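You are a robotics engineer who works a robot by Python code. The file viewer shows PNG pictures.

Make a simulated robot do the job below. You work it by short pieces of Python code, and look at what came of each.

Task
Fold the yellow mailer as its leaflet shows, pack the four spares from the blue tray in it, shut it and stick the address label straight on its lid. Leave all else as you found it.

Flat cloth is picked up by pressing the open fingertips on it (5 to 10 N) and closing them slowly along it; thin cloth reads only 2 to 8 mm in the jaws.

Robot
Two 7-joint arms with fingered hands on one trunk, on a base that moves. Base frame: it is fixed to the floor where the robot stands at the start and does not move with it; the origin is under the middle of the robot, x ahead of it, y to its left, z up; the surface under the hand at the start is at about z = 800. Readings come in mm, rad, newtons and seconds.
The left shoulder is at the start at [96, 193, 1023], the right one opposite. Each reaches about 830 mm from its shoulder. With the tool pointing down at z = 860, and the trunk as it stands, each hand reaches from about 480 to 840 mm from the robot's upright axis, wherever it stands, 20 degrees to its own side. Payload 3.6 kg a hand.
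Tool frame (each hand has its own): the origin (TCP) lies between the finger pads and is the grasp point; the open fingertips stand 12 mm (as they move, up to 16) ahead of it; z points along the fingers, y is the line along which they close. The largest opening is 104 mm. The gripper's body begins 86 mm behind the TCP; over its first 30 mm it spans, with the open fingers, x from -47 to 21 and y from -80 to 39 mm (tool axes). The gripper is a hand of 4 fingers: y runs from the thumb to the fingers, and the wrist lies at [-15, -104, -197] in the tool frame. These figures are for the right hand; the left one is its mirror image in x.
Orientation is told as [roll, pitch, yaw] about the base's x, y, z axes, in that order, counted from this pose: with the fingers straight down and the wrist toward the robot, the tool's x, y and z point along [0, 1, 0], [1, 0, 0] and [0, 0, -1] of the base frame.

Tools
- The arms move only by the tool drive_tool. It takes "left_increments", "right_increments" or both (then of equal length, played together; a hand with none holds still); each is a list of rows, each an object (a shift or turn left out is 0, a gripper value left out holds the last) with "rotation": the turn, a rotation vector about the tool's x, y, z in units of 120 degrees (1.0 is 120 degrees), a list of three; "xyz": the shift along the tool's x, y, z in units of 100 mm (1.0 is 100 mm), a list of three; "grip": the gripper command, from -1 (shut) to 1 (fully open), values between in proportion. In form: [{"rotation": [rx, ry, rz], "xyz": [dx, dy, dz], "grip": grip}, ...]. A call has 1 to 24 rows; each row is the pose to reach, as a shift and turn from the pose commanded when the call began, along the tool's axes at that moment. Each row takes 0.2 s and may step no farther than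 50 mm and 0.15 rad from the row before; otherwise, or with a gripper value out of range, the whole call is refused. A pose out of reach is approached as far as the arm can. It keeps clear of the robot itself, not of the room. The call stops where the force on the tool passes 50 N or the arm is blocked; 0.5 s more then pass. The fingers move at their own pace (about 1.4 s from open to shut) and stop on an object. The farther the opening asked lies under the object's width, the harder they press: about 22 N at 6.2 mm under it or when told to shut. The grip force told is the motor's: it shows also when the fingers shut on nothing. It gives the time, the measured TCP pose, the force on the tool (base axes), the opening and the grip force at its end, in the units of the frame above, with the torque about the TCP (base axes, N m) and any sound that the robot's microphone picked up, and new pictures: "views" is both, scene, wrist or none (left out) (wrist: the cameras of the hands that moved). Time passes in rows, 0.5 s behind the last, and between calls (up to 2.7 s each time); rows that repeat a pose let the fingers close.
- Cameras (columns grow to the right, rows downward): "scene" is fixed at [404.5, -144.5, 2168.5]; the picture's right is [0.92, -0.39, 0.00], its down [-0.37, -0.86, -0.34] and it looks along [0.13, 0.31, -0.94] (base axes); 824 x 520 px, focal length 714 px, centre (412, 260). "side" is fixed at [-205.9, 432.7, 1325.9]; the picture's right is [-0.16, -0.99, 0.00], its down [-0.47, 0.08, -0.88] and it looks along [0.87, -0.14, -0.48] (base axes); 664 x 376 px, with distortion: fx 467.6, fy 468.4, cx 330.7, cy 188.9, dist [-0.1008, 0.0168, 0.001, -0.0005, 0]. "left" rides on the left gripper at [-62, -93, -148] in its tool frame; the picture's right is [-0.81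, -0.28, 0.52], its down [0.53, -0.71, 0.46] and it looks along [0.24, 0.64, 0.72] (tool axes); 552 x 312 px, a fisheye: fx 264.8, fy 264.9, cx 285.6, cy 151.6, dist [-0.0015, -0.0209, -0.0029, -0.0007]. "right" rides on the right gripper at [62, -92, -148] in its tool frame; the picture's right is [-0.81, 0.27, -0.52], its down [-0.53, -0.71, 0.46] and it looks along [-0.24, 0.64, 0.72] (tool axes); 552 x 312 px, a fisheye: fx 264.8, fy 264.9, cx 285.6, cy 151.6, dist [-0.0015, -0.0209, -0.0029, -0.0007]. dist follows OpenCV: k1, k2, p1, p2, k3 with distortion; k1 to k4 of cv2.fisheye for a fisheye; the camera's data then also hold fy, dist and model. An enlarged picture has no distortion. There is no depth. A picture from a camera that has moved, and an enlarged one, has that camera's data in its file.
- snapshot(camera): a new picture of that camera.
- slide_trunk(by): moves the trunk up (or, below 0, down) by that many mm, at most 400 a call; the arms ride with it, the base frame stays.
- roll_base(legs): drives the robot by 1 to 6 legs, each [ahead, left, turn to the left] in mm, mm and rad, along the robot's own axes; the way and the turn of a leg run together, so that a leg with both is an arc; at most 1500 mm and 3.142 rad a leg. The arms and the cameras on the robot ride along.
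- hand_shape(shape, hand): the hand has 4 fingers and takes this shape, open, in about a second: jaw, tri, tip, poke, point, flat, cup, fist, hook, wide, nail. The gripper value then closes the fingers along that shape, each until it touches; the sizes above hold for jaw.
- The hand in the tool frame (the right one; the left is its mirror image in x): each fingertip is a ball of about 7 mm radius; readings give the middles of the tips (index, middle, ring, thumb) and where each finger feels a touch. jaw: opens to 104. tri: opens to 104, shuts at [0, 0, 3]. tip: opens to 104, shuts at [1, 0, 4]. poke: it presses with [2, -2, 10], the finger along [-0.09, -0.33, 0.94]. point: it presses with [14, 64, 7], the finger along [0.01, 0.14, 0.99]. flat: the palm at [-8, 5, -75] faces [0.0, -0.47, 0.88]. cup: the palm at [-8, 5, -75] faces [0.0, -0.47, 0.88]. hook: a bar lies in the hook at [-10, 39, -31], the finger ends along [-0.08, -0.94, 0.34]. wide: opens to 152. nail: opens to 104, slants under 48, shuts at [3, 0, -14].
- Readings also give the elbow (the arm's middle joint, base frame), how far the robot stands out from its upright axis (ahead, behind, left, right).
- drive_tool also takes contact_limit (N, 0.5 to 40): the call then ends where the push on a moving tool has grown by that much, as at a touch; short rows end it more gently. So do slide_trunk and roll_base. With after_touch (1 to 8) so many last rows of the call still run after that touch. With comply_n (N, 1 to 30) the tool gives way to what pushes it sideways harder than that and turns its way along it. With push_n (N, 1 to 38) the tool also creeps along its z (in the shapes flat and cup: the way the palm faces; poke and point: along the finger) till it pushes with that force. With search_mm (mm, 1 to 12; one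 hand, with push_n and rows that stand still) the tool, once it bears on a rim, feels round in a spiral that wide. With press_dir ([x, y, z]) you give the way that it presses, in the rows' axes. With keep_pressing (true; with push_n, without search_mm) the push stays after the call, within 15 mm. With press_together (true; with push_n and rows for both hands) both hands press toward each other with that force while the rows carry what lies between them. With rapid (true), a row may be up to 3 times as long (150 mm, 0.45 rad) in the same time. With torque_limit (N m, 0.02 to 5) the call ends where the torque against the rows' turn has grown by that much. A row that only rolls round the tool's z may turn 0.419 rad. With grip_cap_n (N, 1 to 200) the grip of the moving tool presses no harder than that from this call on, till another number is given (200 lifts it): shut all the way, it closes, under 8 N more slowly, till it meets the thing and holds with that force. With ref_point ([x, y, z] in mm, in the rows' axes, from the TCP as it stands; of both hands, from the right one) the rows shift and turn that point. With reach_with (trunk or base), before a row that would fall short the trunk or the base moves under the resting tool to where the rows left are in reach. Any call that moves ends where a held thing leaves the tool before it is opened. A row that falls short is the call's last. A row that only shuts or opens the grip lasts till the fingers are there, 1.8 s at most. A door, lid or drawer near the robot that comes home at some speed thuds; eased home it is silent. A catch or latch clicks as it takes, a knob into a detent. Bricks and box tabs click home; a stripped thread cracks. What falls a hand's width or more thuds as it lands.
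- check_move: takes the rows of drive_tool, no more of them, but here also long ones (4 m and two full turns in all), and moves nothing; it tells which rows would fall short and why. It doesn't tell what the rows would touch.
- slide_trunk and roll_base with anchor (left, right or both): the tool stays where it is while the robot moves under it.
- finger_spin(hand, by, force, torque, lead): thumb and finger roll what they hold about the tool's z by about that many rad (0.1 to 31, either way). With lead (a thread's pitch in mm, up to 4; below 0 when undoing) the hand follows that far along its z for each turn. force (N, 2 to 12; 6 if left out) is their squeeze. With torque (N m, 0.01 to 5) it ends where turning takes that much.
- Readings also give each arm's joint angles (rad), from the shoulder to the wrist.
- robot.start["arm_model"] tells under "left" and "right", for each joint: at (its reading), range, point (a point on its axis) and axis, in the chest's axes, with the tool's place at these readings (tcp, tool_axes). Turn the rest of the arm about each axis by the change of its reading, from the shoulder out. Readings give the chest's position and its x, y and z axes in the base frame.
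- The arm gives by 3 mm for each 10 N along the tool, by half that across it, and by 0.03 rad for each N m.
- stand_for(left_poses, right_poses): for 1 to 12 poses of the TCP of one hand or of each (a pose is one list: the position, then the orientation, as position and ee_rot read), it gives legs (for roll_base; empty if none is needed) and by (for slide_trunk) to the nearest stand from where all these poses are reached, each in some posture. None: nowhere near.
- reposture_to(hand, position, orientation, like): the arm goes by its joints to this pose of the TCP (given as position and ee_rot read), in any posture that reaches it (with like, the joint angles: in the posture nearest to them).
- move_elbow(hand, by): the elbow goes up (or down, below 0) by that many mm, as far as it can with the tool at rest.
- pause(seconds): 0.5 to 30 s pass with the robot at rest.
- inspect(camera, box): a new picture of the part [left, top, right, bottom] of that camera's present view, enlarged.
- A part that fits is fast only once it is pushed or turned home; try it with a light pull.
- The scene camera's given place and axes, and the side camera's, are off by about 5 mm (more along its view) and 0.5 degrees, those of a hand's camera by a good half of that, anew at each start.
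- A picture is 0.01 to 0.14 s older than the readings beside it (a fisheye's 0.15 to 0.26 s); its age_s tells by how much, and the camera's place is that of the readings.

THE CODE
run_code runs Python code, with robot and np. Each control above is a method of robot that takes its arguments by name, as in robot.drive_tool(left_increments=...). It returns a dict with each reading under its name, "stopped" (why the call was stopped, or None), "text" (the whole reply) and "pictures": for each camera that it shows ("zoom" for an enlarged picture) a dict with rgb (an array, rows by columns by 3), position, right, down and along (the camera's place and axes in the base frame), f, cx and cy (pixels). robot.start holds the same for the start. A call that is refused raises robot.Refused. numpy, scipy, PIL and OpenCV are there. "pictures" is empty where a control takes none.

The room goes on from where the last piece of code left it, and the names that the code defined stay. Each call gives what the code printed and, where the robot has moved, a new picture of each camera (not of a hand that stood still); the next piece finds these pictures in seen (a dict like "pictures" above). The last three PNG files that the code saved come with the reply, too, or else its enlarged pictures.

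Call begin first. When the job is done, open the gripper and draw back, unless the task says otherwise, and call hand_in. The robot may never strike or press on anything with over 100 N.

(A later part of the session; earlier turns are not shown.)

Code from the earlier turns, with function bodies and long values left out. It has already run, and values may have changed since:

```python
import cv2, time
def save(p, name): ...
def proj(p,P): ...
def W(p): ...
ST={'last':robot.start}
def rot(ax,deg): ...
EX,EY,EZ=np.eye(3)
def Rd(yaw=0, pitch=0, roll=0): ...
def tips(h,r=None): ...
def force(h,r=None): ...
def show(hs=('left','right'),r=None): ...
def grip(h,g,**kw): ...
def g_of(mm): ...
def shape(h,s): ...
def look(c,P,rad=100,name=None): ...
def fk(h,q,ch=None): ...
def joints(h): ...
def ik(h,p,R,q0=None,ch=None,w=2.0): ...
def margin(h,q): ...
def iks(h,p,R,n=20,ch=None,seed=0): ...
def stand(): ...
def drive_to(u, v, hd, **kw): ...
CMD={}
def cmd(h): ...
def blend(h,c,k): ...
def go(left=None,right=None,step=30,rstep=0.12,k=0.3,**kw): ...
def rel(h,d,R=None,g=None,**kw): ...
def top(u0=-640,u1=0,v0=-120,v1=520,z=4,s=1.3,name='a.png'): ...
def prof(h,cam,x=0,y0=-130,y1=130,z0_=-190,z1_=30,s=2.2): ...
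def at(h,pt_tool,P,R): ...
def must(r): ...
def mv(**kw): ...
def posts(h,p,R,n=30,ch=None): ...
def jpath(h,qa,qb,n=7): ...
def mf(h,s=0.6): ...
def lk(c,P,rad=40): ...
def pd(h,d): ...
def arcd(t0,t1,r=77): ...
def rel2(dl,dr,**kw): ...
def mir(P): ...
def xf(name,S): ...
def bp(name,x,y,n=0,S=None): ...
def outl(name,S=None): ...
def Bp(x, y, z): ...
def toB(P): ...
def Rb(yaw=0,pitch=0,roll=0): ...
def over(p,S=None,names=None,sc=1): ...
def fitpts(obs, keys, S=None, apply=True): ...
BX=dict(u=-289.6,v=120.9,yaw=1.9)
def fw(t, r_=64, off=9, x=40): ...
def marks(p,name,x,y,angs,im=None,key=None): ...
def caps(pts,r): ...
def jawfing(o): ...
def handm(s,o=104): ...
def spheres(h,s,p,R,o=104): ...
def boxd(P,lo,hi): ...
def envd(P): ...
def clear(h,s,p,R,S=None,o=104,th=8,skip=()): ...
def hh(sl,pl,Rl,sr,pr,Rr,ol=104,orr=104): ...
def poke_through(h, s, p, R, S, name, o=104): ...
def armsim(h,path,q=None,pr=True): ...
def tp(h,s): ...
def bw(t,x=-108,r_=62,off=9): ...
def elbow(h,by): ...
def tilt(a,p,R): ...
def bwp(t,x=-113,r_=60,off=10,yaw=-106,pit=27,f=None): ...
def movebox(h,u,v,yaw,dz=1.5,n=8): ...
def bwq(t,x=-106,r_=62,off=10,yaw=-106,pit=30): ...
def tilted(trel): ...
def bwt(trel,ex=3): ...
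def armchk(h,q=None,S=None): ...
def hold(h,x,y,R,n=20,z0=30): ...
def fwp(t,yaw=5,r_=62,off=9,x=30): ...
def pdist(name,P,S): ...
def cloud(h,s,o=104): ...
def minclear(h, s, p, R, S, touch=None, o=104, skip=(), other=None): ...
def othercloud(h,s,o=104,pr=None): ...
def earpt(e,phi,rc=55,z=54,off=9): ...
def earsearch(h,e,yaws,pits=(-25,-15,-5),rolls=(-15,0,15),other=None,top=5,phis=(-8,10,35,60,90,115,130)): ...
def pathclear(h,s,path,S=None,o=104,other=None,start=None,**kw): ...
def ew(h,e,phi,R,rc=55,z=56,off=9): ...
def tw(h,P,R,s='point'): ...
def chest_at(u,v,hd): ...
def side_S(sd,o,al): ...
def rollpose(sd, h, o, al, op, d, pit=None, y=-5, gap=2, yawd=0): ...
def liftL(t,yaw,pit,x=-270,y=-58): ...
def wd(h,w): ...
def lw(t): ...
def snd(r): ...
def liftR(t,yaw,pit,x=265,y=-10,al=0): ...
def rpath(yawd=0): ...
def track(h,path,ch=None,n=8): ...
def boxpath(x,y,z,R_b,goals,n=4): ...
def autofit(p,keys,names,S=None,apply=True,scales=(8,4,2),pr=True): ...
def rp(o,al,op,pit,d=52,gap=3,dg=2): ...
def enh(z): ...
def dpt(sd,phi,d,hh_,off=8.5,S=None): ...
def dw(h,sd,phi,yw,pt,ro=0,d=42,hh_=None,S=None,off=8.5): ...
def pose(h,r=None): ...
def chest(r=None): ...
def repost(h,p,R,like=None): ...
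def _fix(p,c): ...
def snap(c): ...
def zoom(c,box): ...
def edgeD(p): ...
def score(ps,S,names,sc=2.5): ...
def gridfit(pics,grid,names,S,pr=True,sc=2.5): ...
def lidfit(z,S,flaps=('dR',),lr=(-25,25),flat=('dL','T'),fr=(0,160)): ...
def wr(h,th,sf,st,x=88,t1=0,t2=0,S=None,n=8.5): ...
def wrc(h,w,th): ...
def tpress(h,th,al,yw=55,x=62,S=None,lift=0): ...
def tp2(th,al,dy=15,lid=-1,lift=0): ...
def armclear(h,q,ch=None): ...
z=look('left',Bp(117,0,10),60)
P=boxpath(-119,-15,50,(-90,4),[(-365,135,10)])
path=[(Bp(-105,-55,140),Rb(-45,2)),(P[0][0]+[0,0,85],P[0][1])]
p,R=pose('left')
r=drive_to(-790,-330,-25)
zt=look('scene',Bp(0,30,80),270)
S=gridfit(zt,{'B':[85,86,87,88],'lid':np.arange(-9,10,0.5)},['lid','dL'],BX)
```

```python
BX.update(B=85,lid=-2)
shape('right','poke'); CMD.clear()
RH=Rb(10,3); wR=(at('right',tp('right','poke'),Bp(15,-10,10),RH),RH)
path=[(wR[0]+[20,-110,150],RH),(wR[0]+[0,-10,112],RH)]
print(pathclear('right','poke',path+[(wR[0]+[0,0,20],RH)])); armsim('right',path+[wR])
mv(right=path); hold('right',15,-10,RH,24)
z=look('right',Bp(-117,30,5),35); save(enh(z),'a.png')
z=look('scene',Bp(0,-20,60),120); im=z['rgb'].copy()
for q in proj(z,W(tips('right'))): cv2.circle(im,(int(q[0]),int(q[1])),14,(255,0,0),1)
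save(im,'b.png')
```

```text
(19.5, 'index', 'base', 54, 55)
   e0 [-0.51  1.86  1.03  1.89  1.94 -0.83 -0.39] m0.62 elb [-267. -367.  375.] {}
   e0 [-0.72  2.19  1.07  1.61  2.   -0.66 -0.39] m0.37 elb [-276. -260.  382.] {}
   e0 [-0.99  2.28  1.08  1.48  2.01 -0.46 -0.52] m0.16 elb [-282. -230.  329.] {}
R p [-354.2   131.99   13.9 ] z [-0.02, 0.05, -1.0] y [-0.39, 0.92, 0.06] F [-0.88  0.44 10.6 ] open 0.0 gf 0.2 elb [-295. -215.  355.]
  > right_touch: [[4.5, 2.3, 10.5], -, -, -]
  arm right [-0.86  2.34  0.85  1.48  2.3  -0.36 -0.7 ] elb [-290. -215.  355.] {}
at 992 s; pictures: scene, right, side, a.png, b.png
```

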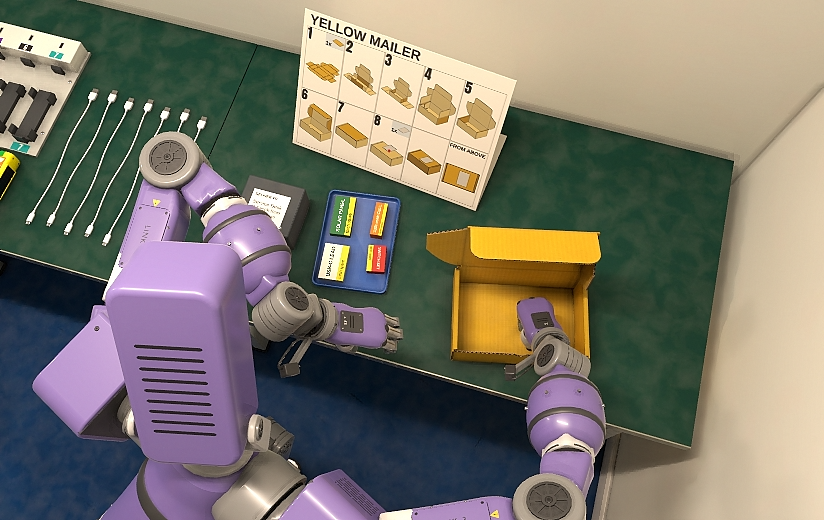

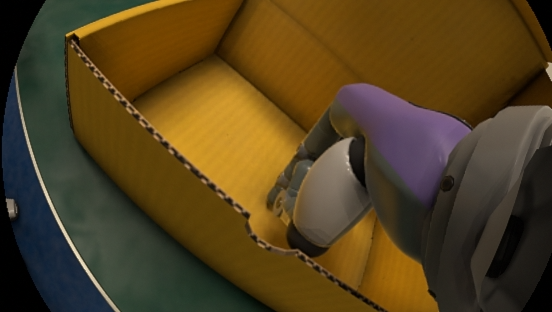

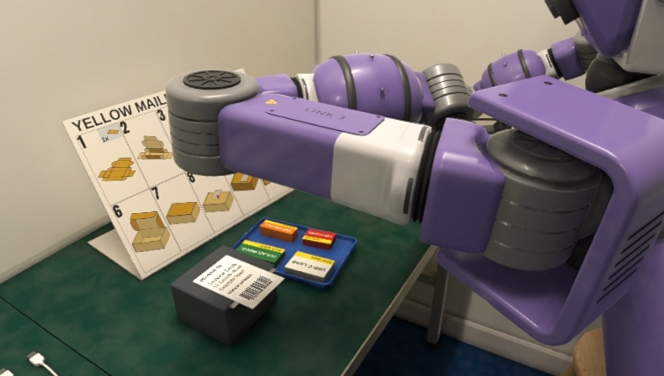

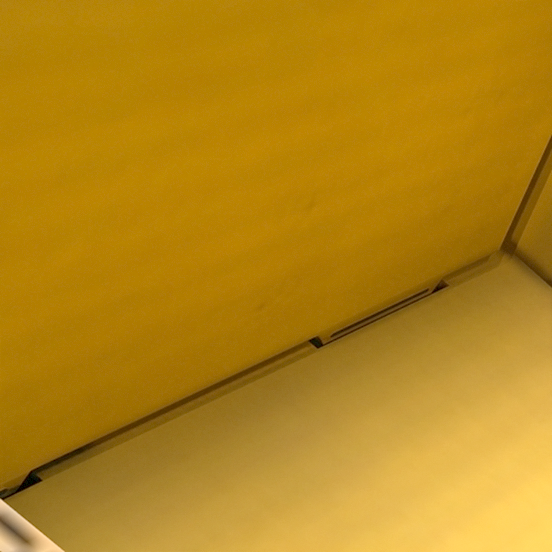

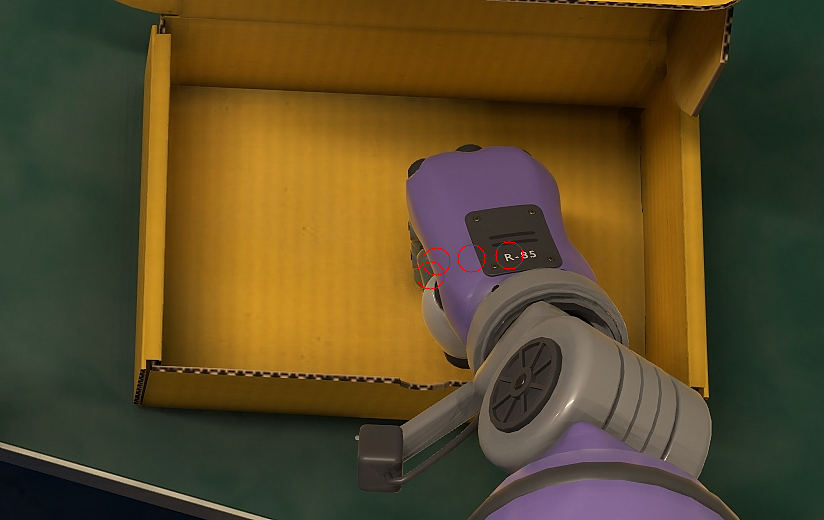

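```python
za=look('right',Bp(-117,42,5),14); 
grip('left',-1); grip('left',-1); CMD['left']=None
R=Rb(-90,-6); fpt=np.array([11,7,4.])
w=(at('left',fpt,Bp(-116,-5,104),R),R)
path=[(w[0]+[-30,-20,35],R),w]; print(pathclear('left','jaw',path,o=0)); mv(left=path); print(toB(tips('left')).round(1))
z=look('scene',Bp(-118,-5,90),60); im=z['rgb'].copy()
for q in proj(z,W(tips('left'))): cv2.circle(im,(int(q[0]),int(q[1])),int(7*z['f']/np.linalg.norm(W(pose('left')[0])-z['position'])),(255,0,0),1)
save(im,'b.png'); save(enh(za),'a.png')
z=look('right',Bp(-118,-5,90),45); save(enh(z),'c.png')
```

```text
(13.2, 'index', 'sL', 23, 24)
[[-118.   -26.   104.5]
 [-120.4   -6.1  105.4]
 [-117.5    8.3  107.6]
 [-121.4  -16.9  107.6]]
at 998 s; pictures: scene, left, side, b.png, a.png, c.png
```

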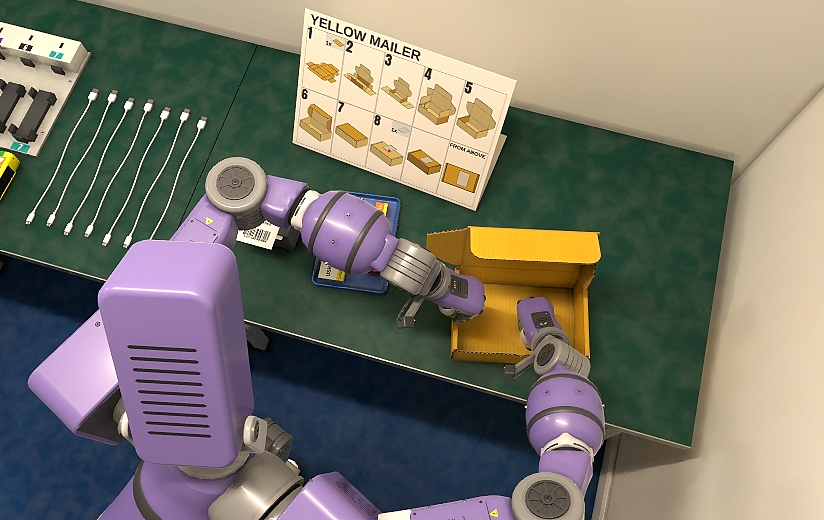

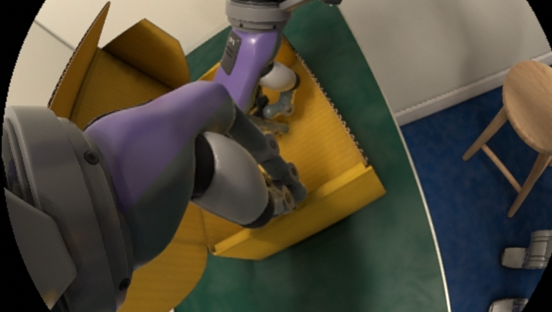

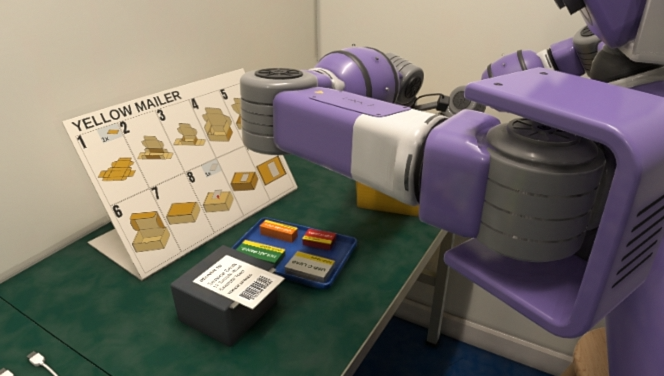

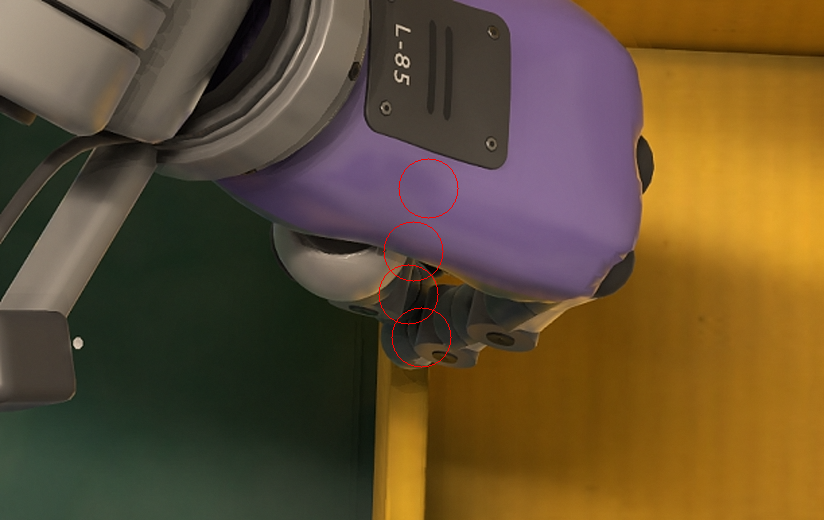

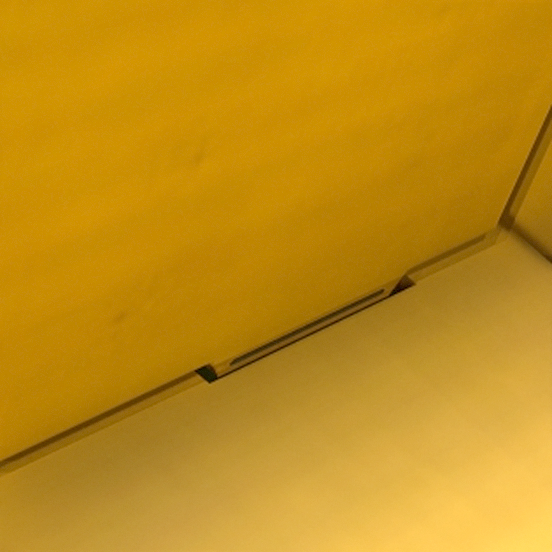

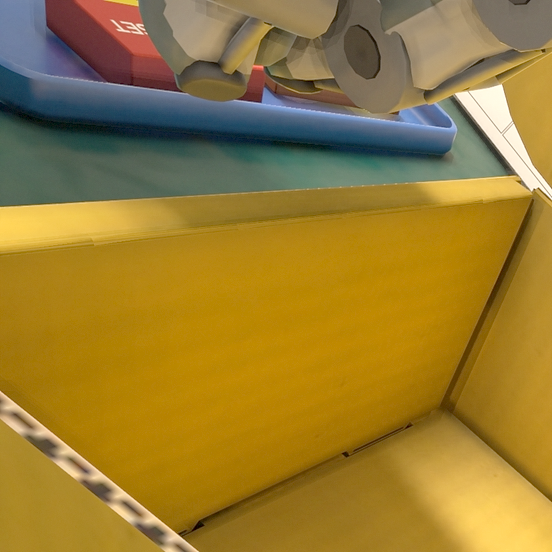

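```python
ex=rot(EZ,BX['yaw'])@EX; ey=rot(EZ,BX['yaw'])@EY
rel('left',ex*5)
r=rel('left',[0,0,-20],step=2,contact_limit=4); show('left'); snd(r); print(toB(tips('left')).round(1).tolist())
z=look('right',Bp(-117,42,5),14); save(enh(z),'a.png')
for i in range(3):
    r=rel('left',[0,0,-1.5],contact_limit=12); show('left'); snd(r); print(toB(tips('left')).round(1).tolist())
    if force('left')[2]>15: break
z=look('right',Bp(-117,42,5),14); save(enh(z),'b.png')
z=look('right',Bp(-118,-5,90),45); save(enh(z),'c.png')
```

```text
STOPPED: stopped in row 10 (left hand): the force on the tool changed by as much as was asked; the commanded pose now lies on the row's line, as far along as the tool got
L p [-481.12   95.84   93.3 ] z [-0.1, -0.02, -0.99] y [0.97, 0.23, -0.1] F [1.11 0.39 0.5 ] open 0.0 gf 21.6 elb [-858.  129.  326.]
  > right_touch: [[5.4, 3.0, 11.1], -, -, -]
   TXT ["stopped in row 10 (left hand): the force on the tool changed by as much as was asked; the commanded pose now lies on the row's line, as far along as the tool got"]
[[-114.5, -25.5, 89.1], [-113.3, -8.1, 90.4], [-112.3, 9.5, 92.6], [-114.4, -16.4, 93.5]]
L p [-481.08   95.48   93.1 ] z [-0.09, -0.02, -1.0] y [0.97, 0.23, -0.1] F [ 0.84 -0.87  2.8 ] open 0.0 gf 21.6 elb [-858.  129.  326.]
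  > right_touch: [[4.7, 4.4, 11.4], -, -, -]
[[-113.2, -23.8, 89.0], [-113.4, -8.4, 90.3], [-112.4, 9.2, 92.5], [-114.4, -16.7, 93.3]]
L p [-480.88   95.39   92.8 ] z [-0.1, -0.02, -0.99] y [0.97, 0.23, -0.1] F [ 1.05 -0.18  5.1 ] open 0.0 gf 21.9 elb [-857.  126.  326.]
  > right_touch: [[6.0, 4.1, 11.0], -, -, -]
[[-112.4, -23.5, 88.3], [-113.2, -8.6, 89.9], [-112.2, 9.0, 92.2], [-114.3, -16.9, 93.0]]
L p [-481.66   95.39   92.3 ] z [-0.1, -0.02, -1.0] y [0.97, 0.23, -0.1] F [0.42 0.6  8.1 ] open 0.0 gf 21.8 elb [-856.  126.  326.]
  > right_touch: [[4.8, 3.8, 10.5], -, -, -]
[[-113.2, -23.3, 87.7], [-115.6, -8.0, 88.5], [-113.0, 9.2, 91.8], [-115.0, -16.7, 92.5]]
at 1003 s; pictures: scene, left, side, a.png, b.png, c.png
```

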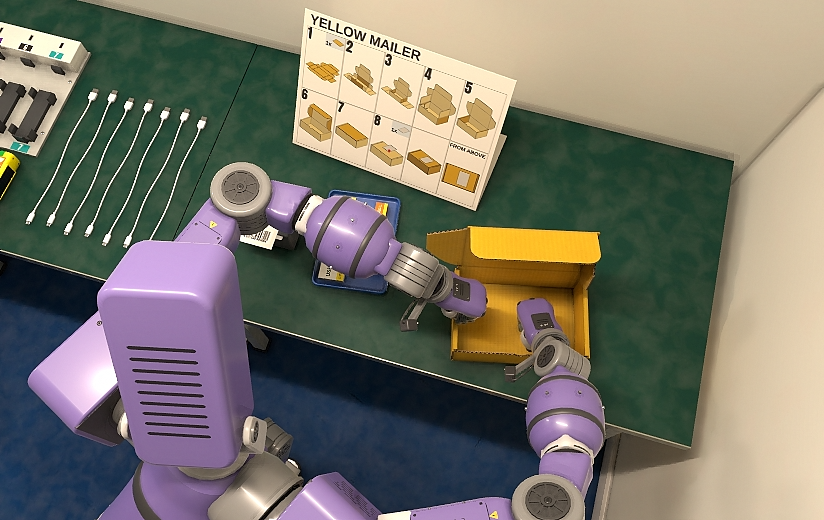

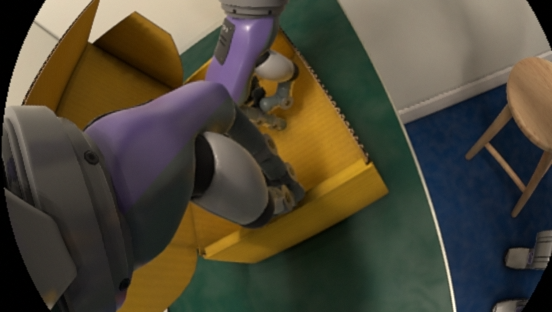

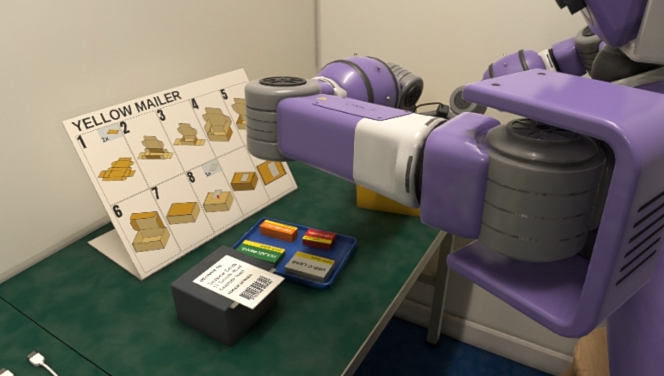

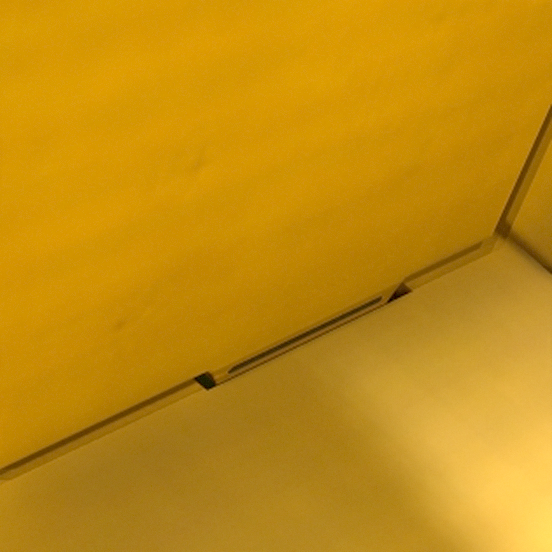

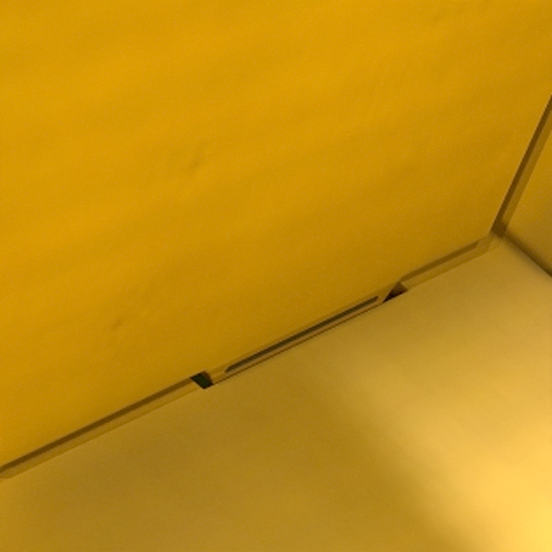

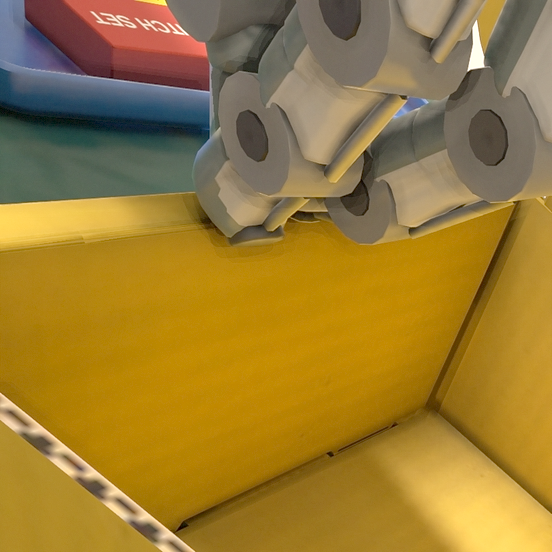

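```python
for i in range(4):
    r=rel('left',[0,0,-1.5],contact_limit=12); show('left'); snd(r); print(toB(tips('left')).round(1).tolist())
    if force('left')[2]>21: break
z=look('right',Bp(-117,42,5),14); save(enh(z),'b.png')
z=look('right',Bp(-118,-5,60),60); save(enh(z),'c.png')
```

```text
L p [-481.68   95.25   92.1 ] z [-0.1, -0.02, -1.0] y [0.97, 0.23, -0.1] F [ 1.52 -0.44  9.5 ] open 0.0 gf 21.6 elb [-856.  126.  326.]
  > right_touch: [[5.7, 3.8, 11.4], -, -, -]
[[-113.2, -23.4, 87.6], [-115.6, -8.1, 88.3], [-113.0, 9.1, 91.5], [-115.1, -16.8, 92.3]]
L p [-480.76   95.87   90.4 ] z [-0.1, -0.02, -1.0] y [0.97, 0.23, -0.1] F [-0.35 -0.67 12.6 ] open 0.0 gf 21.7 elb [-856.  128.  324.]
  > right_touch: [[4.7, 4.2, 10.5], -, -, -]
[[-112.2, -23.0, 85.9], [-114.4, -7.3, 88.0], [-112.0, 9.5, 89.8], [-114.0, -16.4, 90.6]]
L p [-480.9    95.88   90.4 ] z [-0.1, -0.02, -1.0] y [0.97, 0.23, -0.1] F [ 0.36 -0.61 12.8 ] open 0.0 gf 22.5 elb [-856.  128.  324.]
  > right_touch: [[4.7, 4.1, 11.3], -, -, -]
[[-112.3, -23.0, 85.9], [-114.6, -7.3, 88.0], [-112.1, 9.5, 89.8], [-114.2, -16.4, 90.6]]
L p [-480.99   95.68   90.3 ] z [-0.1, -0.02, -1.0] y [0.97, 0.23, -0.1] F [ 0.23  1.61 17.2 ] open 0.0 gf 22.3 elb [-856.  128.  324.]
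  > right_touch: [[5.9, 4.1, 10.1], -, -, -]
[[-112.5, -23.1, 85.7], [-114.7, -7.5, 87.9], [-112.3, 9.3, 89.8], [-114.3, -16.6, 90.5]]
at 1005 s; pictures: scene, side, b.png, c.png
```

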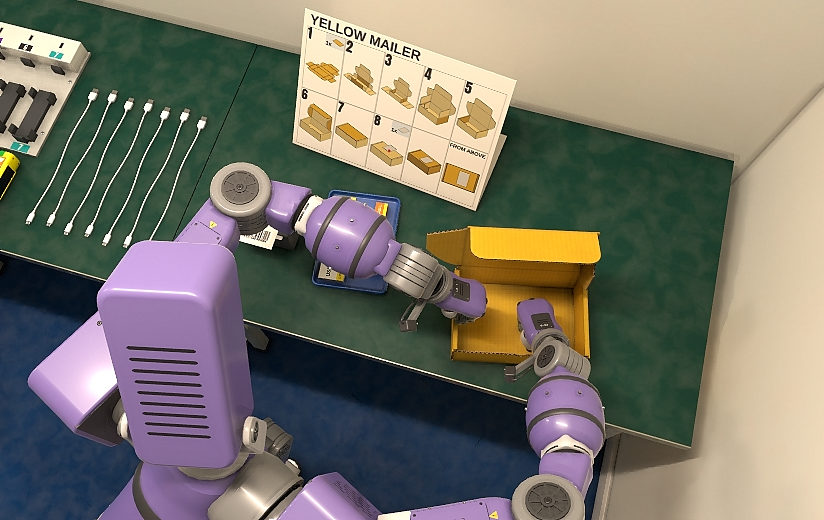

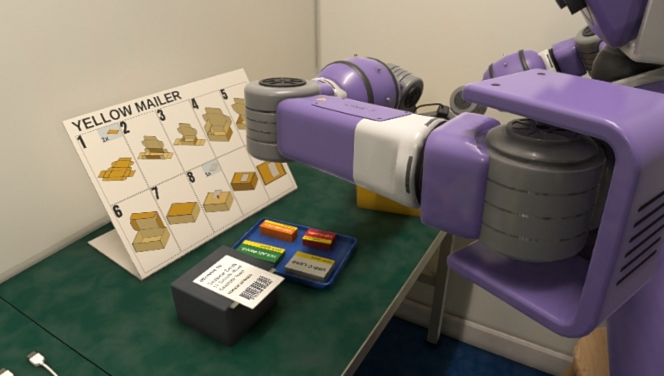

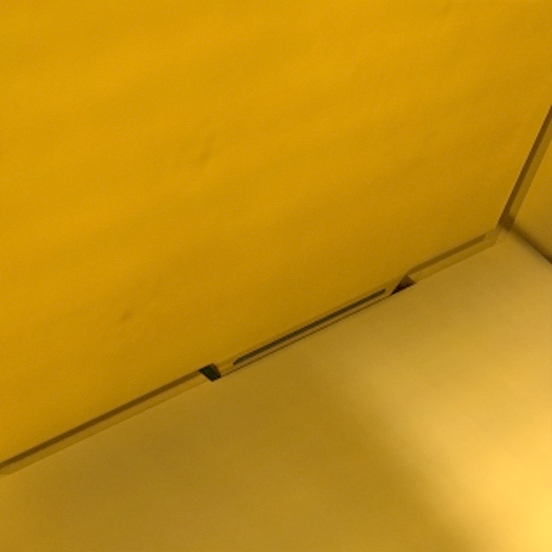

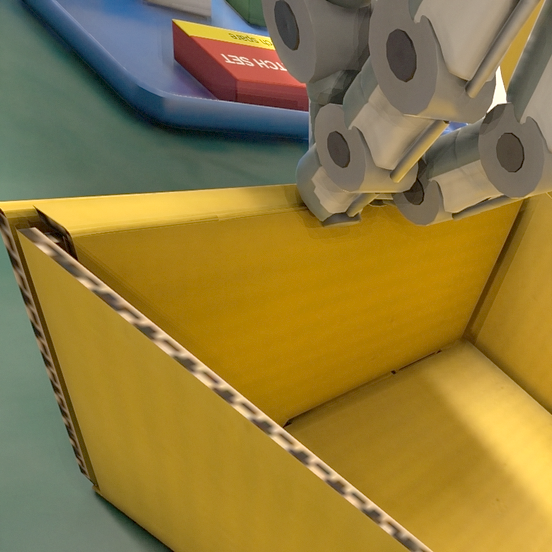

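```python
r=rel('left',[0,0,30],step=6); snd(r)
z=look('right',Bp(-117,42,5),14); save(enh(z),'b.png')
p,R=cmd('left'); mv(left=(p-ex*110+[0,0,20],R)); grip('left',1); shape('left','point'); CMD['left']=None
oc=othercloud('right','poke')
w0=dw('left','L',-14,98,38)
path=[(w0[0]-ex*70-ey*50+[0,0,10],w0[1]),(w0[0]-ex*60,w0[1]),w0]
print(pathclear('left','point',path,other=oc)); q=joints('left')
for w in path+[dw('left','L',a,yw,38) for a,yw in ((45,96),(90,92),(135,85))]:
    q=armsim('left',[w],q); print(armclear('left',q))
```

```text
(9.9, 'index', 'dL', 27, 30)
   e0 [ 1.98  1.13 -1.98  2.    0.77  0.2   0.49] m0.52 elb [-1107.    74.   315.] {}
{'printer': 50}
   e0 [ 2.08  1.03 -2.12  1.78  0.68  0.37  0.65] m0.44 elb [-1081.    91.   327.] {}
{'printer': 40}
   e0 [ 2.03  0.86 -2.03  1.66  0.74  0.31  0.65] m0.53 elb [-1033.   113.   317.] {}
{'printer': 45}
   e0 [ 1.8   0.94 -1.72  1.86  0.73  0.05  0.55] m0.66 elb [-1055.    98.   281.] {}
{'printer': 59}
   e0 [ 1.56  0.86 -1.4   1.93  0.55 -0.19  0.64] m0.59 elb [-1042.    90.   236.] {}
{}
   e0 [ 1.43  0.74 -1.23  1.92  0.37 -0.41  0.75] m0.59 elb [-1012.    84.   200.] {}
{'printer': 52}
at 1015 s; pictures: scene, left, side, b.png
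```

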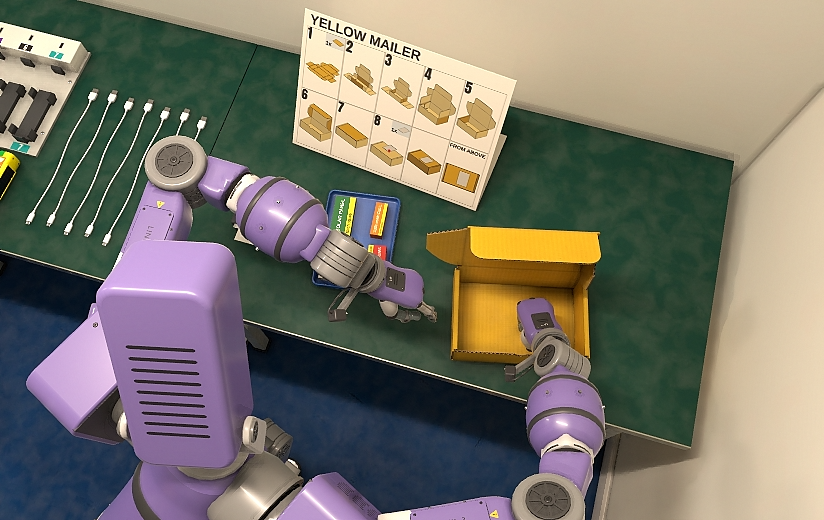

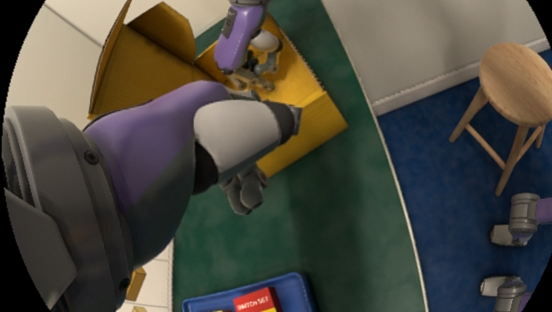

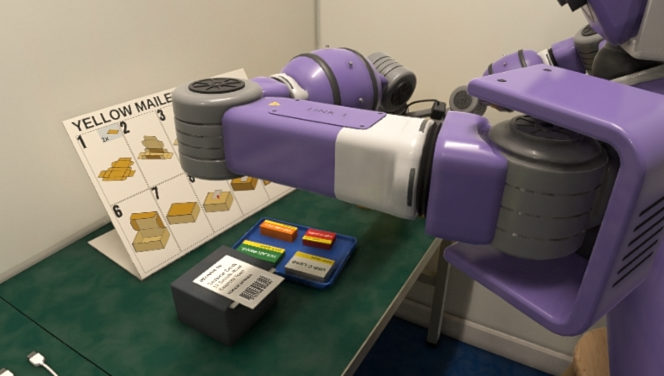

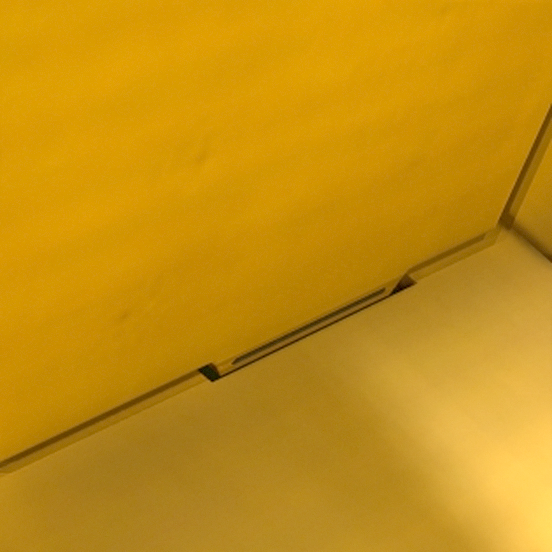

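```python
PT=33
w0=dw('left','L',-14,98,PT)
path=[(w0[0]-ex*70-ey*50+[0,0,10],w0[1]),(w0[0]-ex*60,w0[1]),w0]
print(pathclear('left','point',path,other=oc))
mv(left=path[0]); print(armclear('left',joints('left'))); mv(left=path[1]); print(armclear('left',joints('left'))); must(go(left=path[2],step=10,contact_limit=3)); show('left'); print(ST['last']['left_fingertips'])
z=look('scene',Bp(-120,50,130),150); im=over(z,names=['lid','dL','B'])
for q in proj(z,W(tips('left'))): cv2.circle(im,(int(q[0]),int(q[1])),12,(255,0,0),1)
save(im,'a.png')
```

```text
(9.9, 'index', 'dL', 27, 30)
{}
{}
L p [-603.46  220.84   90.3 ] z [0.54, 0.05, -0.84] y [0.83, 0.08, 0.54] F [-0.01 -0.14  0.  ] open 95.8 gf 0.1 elb [-1057.    94.   255.]
  > right_touch: [[4.8, 4.3, 10.9], -, -, -]
[[-13.7, 63.8, 0.5], [9.2, -6.9, -56.6], [25.5, -10.0, -62.2], [-17.2, 29.8, -27.0]]
at 1021 s; pictures: scene, left, side, a.png
```

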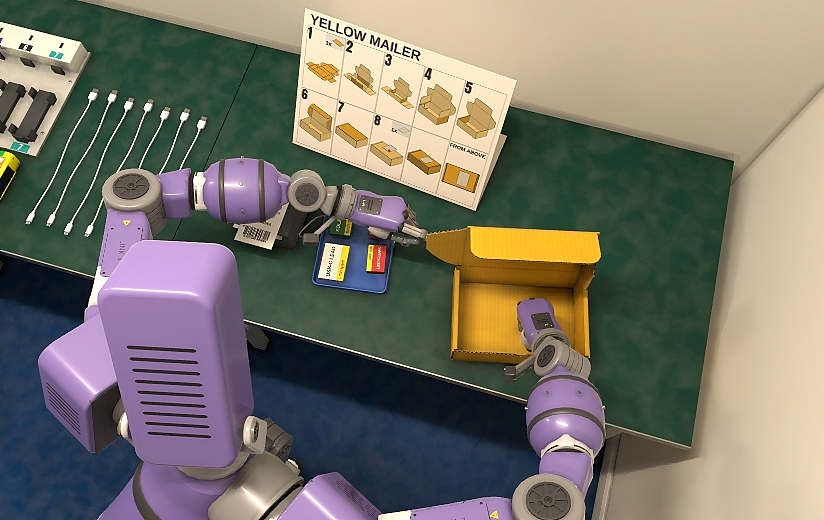

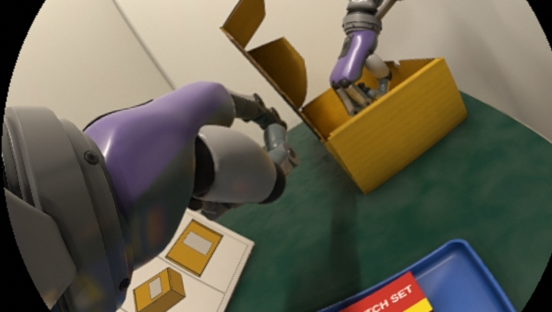

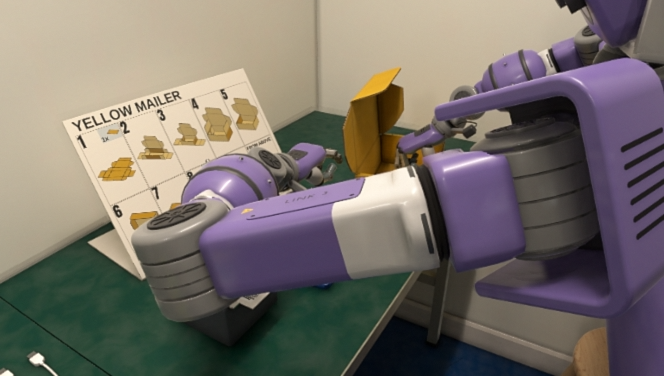

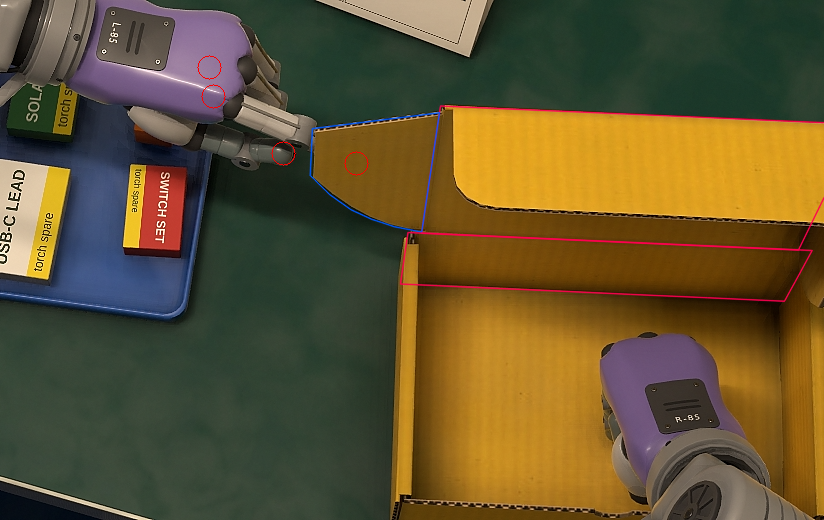

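```python
def sweepL(L):
    for a,B,l,hh_,yw in L:
        r=go(left=dw('left','L',a,yw,PT,S=dict(BX,B=B,lid=l),hh_=hh_,d=43),step=4,contact_limit=8); show('left'); print('   ',toB(tips('left')[0]).round(0),force('right'),armclear('left',joints('left')))
        if r['stopped']: return r
    return r
r=sweepL([(0,85,-2,50,97),(8,89,4,50,96),(18,91,7,52,96),(30,91,8,52,96),(42,91,8,52,96),(55,91,8,52,96)])
z=look('scene',Bp(-60,50,130),190); S=gridfit(z,{'B':[87,89,91],'lid':np.arange(0,22,0.5)},['lid','T'],BX); S=gridfit(z,{'dL':np.arange(20,70,1.)},['dL'],S); save(over(z,S,names=['lid','dL','B','T']),'a.png')
```

```text
L p [-606.62  210.01   90.9 ] z [0.54, 0.06, -0.84] y [0.83, 0.1, 0.55] F [0.8  0.13 0.8 ] open 95.8 gf 0.0 elb [-1066.    95.   260.]
  > right_touch: [[5.1, 3.6, 10.5], -, -, -]
    [-160.  103.  125.] [ 0.85 -5.63 25.  ] {}
L p [-602.39  186.62   95.3 ] z [0.54, 0.07, -0.84] y [0.83, 0.11, 0.54] F [-0.89  0.3  -0.8 ] open 0.1 gf 0.1 elb [-1064.   101.   287.]
  > left_touch: [[-18.9, 66.9, 4.5], -, -, -]
  > right_touch: [[5.0, 4.1, 11.4], -, -, -]
    [-162.   81.  129.] [ 0.49 -7.09 24.7 ] {}
L p [-597.41  173.39   94.5 ] z [0.54, 0.07, -0.84] y [0.83, 0.11, 0.55] F [0.4  2.52 0.7 ] open 96.1 gf 0.1 elb [-1059.   106.   315.]
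  > left_touch: [[-17.1, 67.9, 5.1], -, -, -]
  > right_touch: [[5.0, 4.7, 11.0], -, -, -]
    [-161.   67.  130.] [ 2.05 -7.1  25.  ] {}
L p [-593.28  165.01   92.9 ] z [0.54, 0.07, -0.84] y [0.83, 0.11, 0.54] F [-1.79  4.09  0.2 ] open 0.0 gf 0.2 elb [-1054.   115.   324.]
  > left_touch: [[-17.8, 67.8, 6.2], -, -, -]
  > right_touch: [[5.6, 4.1, 11.0], -, -, -]
    [-158.   57.  126.] [ 0.48 -5.81 24.9 ] {}
L p [-589.17  157.27   91.1 ] z [0.54, 0.07, -0.84] y [0.83, 0.11, 0.55] F [-1.47  3.06 -0.2 ] open 0.0 gf 0.1 elb [-1042.   115.   336.]
  > left_touch: [[-18.7, 67.7, 5.5], -, -, -]
  > right_touch: [[4.9, 4.4, 10.9], -, -, -]
    [-155.   48.  126.] [ 0.91 -7.13 24.7 ] {}
L p [-579.98  150.44   89.1 ] z [0.54, 0.07, -0.84] y [0.83, 0.11, 0.55] F [-2.5   1.32 -0.1 ] open 95.9 gf 0.0 elb [-1030.   122.   342.]
  > left_touch: [[-19.2, 68.0, 5.2], -, -, -]
  > right_touch: [[4.5, 2.9, 11.5], -, -, -]
    [-149.   40.  123.] [ 1.74 -5.29 25.1 ] {}
{'B': 87.0, 'lid': 13.0} sc 0.65; {'dL': 55.0} sc 0.72;
at 1028 s; pictures: scene, left, side, a.png
```

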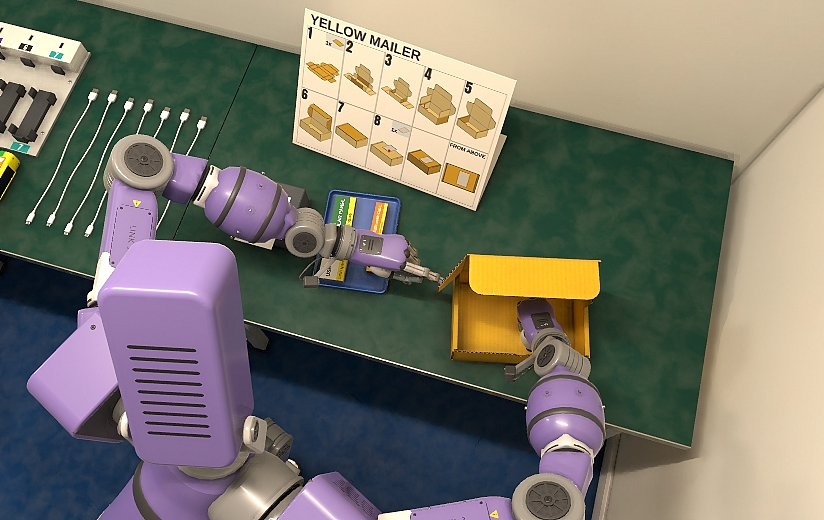

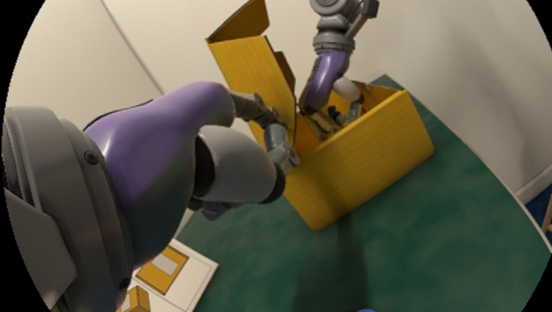

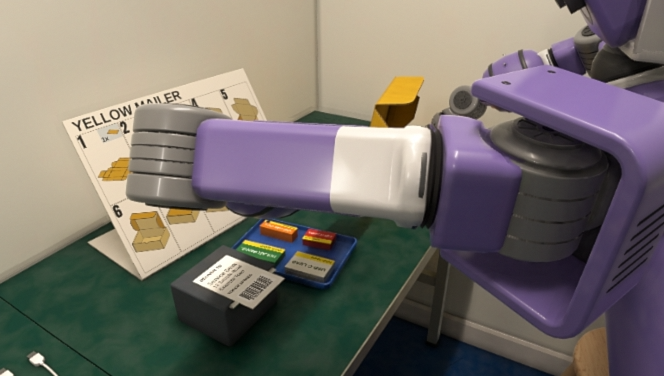

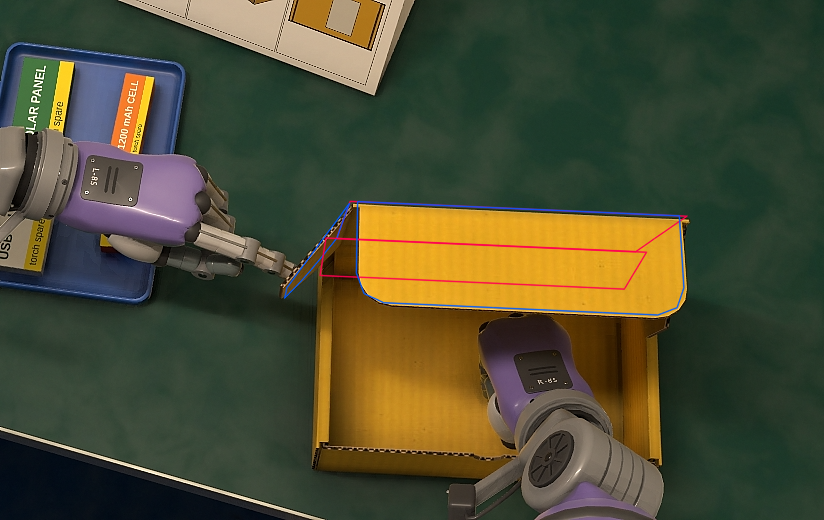

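```python
r=sweepL([(66,89,10,55,93),(78,89,7,58,92),(90,89,3,60,92),(102,88,0,62,90),(113,87,-3,64,87),(124,85.5,-5,66,86),(132,85,-6.5,67,85)])
z=look('scene',Bp(-60,50,130),190); S=gridfit(z,{'B':[85,86],'lid':np.arange(-12,2,0.5)},['lid','T'],BX); S=gridfit(z,{'dL':np.arange(110,150,1.)},['dL'],S); save(over(z,S,names=['lid','dL','B','T']),'a.png')
z2=look('right',Bp(-85,60,160),90); save(over(z2,S,names=['lid','dL','B','T']),'b.png')
```

```text
L p [-573.39  147.43   92.6 ] z [0.54, 0.1, -0.84] y [0.82, 0.15, 0.55] F [-1.93  0.62  0.6 ] open 95.9 gf 0.2 elb [-1012.   124.   365.]
  > left_touch: [[-18.8, 68.7, 4.8], -, -, -]
  > right_touch: [[4.4, 2.6, 10.5], -, -, -]
    [-143.   38.  127.] [ 0.68 -2.41 22.5 ] {}
L p [-566.28  145.35   95.6 ] z [0.54, 0.11, -0.84] y [0.82, 0.16, 0.55] F [-2.6   0.33 -0.8 ] open 0.0 gf 0.0 elb [-1002.   127.   368.]
  > left_touch: [[-19.3, 68.2, 5.5], -, -, -]
  > right_touch: [[5.2, 0.8, 10.0], -, -, -]
    [-135.   34.  129.] [ 0.79  2.83 21.9 ] {}
L p [-557.39  146.8   100.9 ] z [0.54, 0.11, -0.84] y [0.82, 0.16, 0.55] F [-1.27  0.13  0.1 ] open 0.0 gf 0.1 elb [-993.  127.  372.]
  > left_touch: [[-19.3, 67.9, 5.3], -, -, -]
  > right_touch: [[5.8, -0.3, 9.2], -, -, -]
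    [-126.   33.  135.] [ 1.93  2.86 22.8 ] {}
L p [-549.35  153.23  107.7 ] z [0.53, 0.13, -0.84] y [0.82, 0.19, 0.55] F [-1.39 -1.78 -1.4 ] open 0.0 gf 0.0 elb [-979.  128.  386.]
  > left_touch: [[-10.0, 70.0, 5.1], -, -, -]
  > right_touch: [[5.1, 1.3, 10.2], -, -, -]
    [-116.   40.  141.] [ 1.13  0.67 24.7 ] {}
L p [-541.63  159.91  111.4 ] z [0.52, 0.15, -0.84] y [0.8, 0.24, 0.55] F [-2.06 -1.43 -1.2 ] open 95.9 gf 0.0 elb [-968.  131.  393.]
  > left_touch: [[-9.6, 68.3, 6.6], -, -, -]
  > right_touch: [[4.8, 2.3, 9.7], -, -, -]
    [-108.   48.  145.] [ 2.93 -1.22 25.2 ] {}
L p [-536.46  168.91  114.1 ] z [0.52, 0.17, -0.84] y [0.8, 0.25, 0.55] F [-3.32 -1.94 -0.1 ] open 95.9 gf 0.0 elb [-964.  129.  395.]
  > left_touch: [[-10.7, 69.1, 5.6], -, -, -]
  > right_touch: [[5.1, 1.8, 10.8], -, -, -]
    [-101.   56.  148.] [ 2.55 -2.18 25.6 ] {}
L p [-532.55  175.19  115.6 ] z [0.52, 0.17, -0.84] y [0.8, 0.26, 0.55] F [-2.96 -1.12 -0.2 ] open 0.0 gf 0.0 elb [-960.  128.  398.]
  > left_touch: [[-9.5, 70.6, 5.0], -, -, -]
  > right_touch: [[4.8, 2.6, 10.6], -, -, -]
    [-93.  62. 151.] [ 1.01 -4.08 23.6 ] {}
{'B': 86.0, 'lid': -7.0} sc 0.69; {'dL': 132.0} sc 0.73;
at 1036 s; pictures: scene, left, side, a.png, b.png
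```

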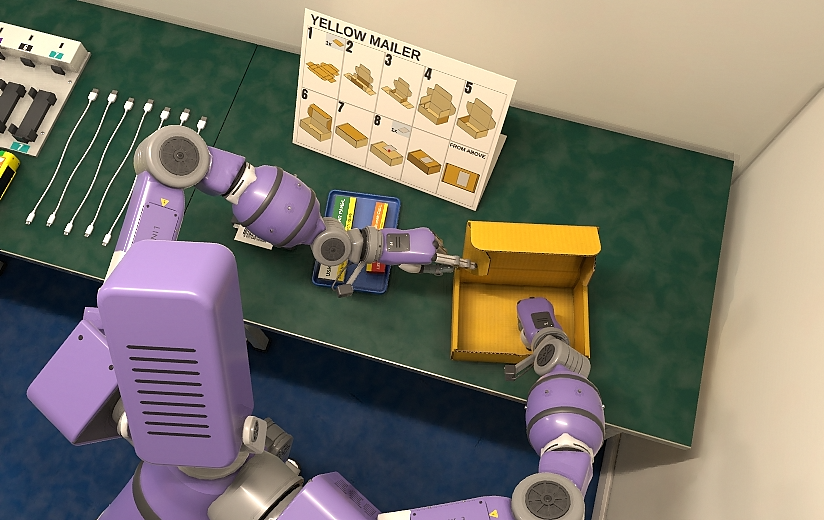

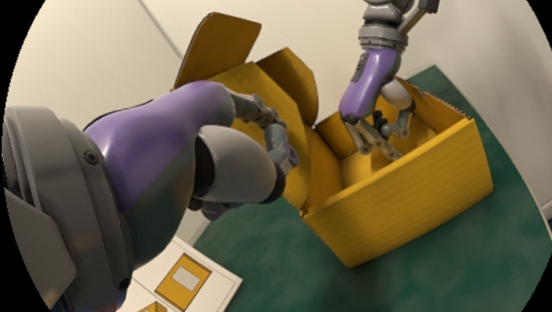

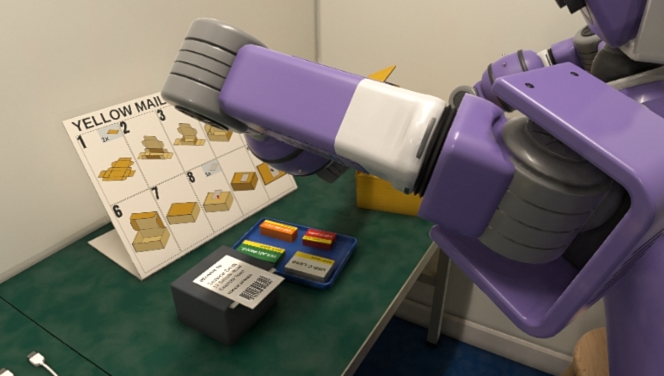

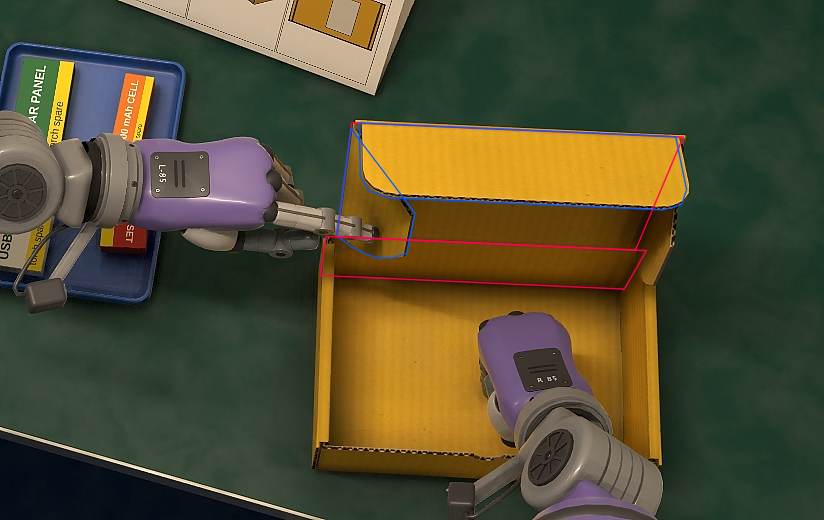

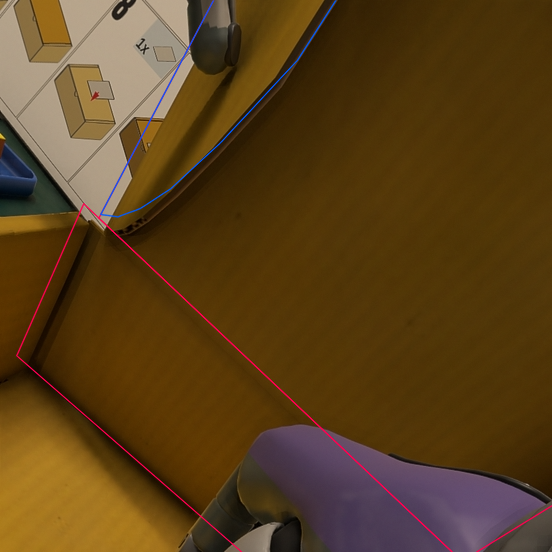

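```python
r=sweepL([(137,85,-7,67,85)])
mv(left=[dw('left','L',a,88,PT,S=dict(BX,B=86,lid=-3),hh_=66,d=44) for a in (120,105,90,72)],step=6)
p,R=cmd('left'); mv(left=(p-ex*30-ey*70+[0,0,30],R))
z=look('scene',Bp(0,50,130),190); S=gridfit(z,{'B':[85,86],'lid':np.arange(-9,2,0.5)},['lid','T'],BX); S=gridfit(z,{'dL':np.arange(85,110,.5)},['dL'],S);S=gridfit(z,{'dR':np.arange(85,110,.5)},['dR'],S); save(over(z,S,names=['lid','dL','dR','B','T']),'a.png'); save(z,'b.png')
z2=look('right',Bp(0,60,170),170); save(z2,'c.png')
```

```text
L p [-529.57  178.65  116.4 ] z [0.52, 0.18, -0.84] y [0.8, 0.26, 0.55] F [-1.71 -2.17  0.3 ] open 95.9 gf 0.1 elb [-952.  130.  398.]
  > left_touch: [[-10.6, 69.7, 3.9], -, -, -]
  > right_touch: [[4.8, 2.3, 9.7], -, -, -]
    [-90.  64. 153.] [ 1.84 -3.53 23.6 ] {}
{'B': 86.0, 'lid': -5.0} sc 0.66; {'dL': 90.5} sc 0.86; {'dR': 95.0} sc 0.47;
at 1040 s; pictures: scene, left, side, a.png, b.png, c.png
```

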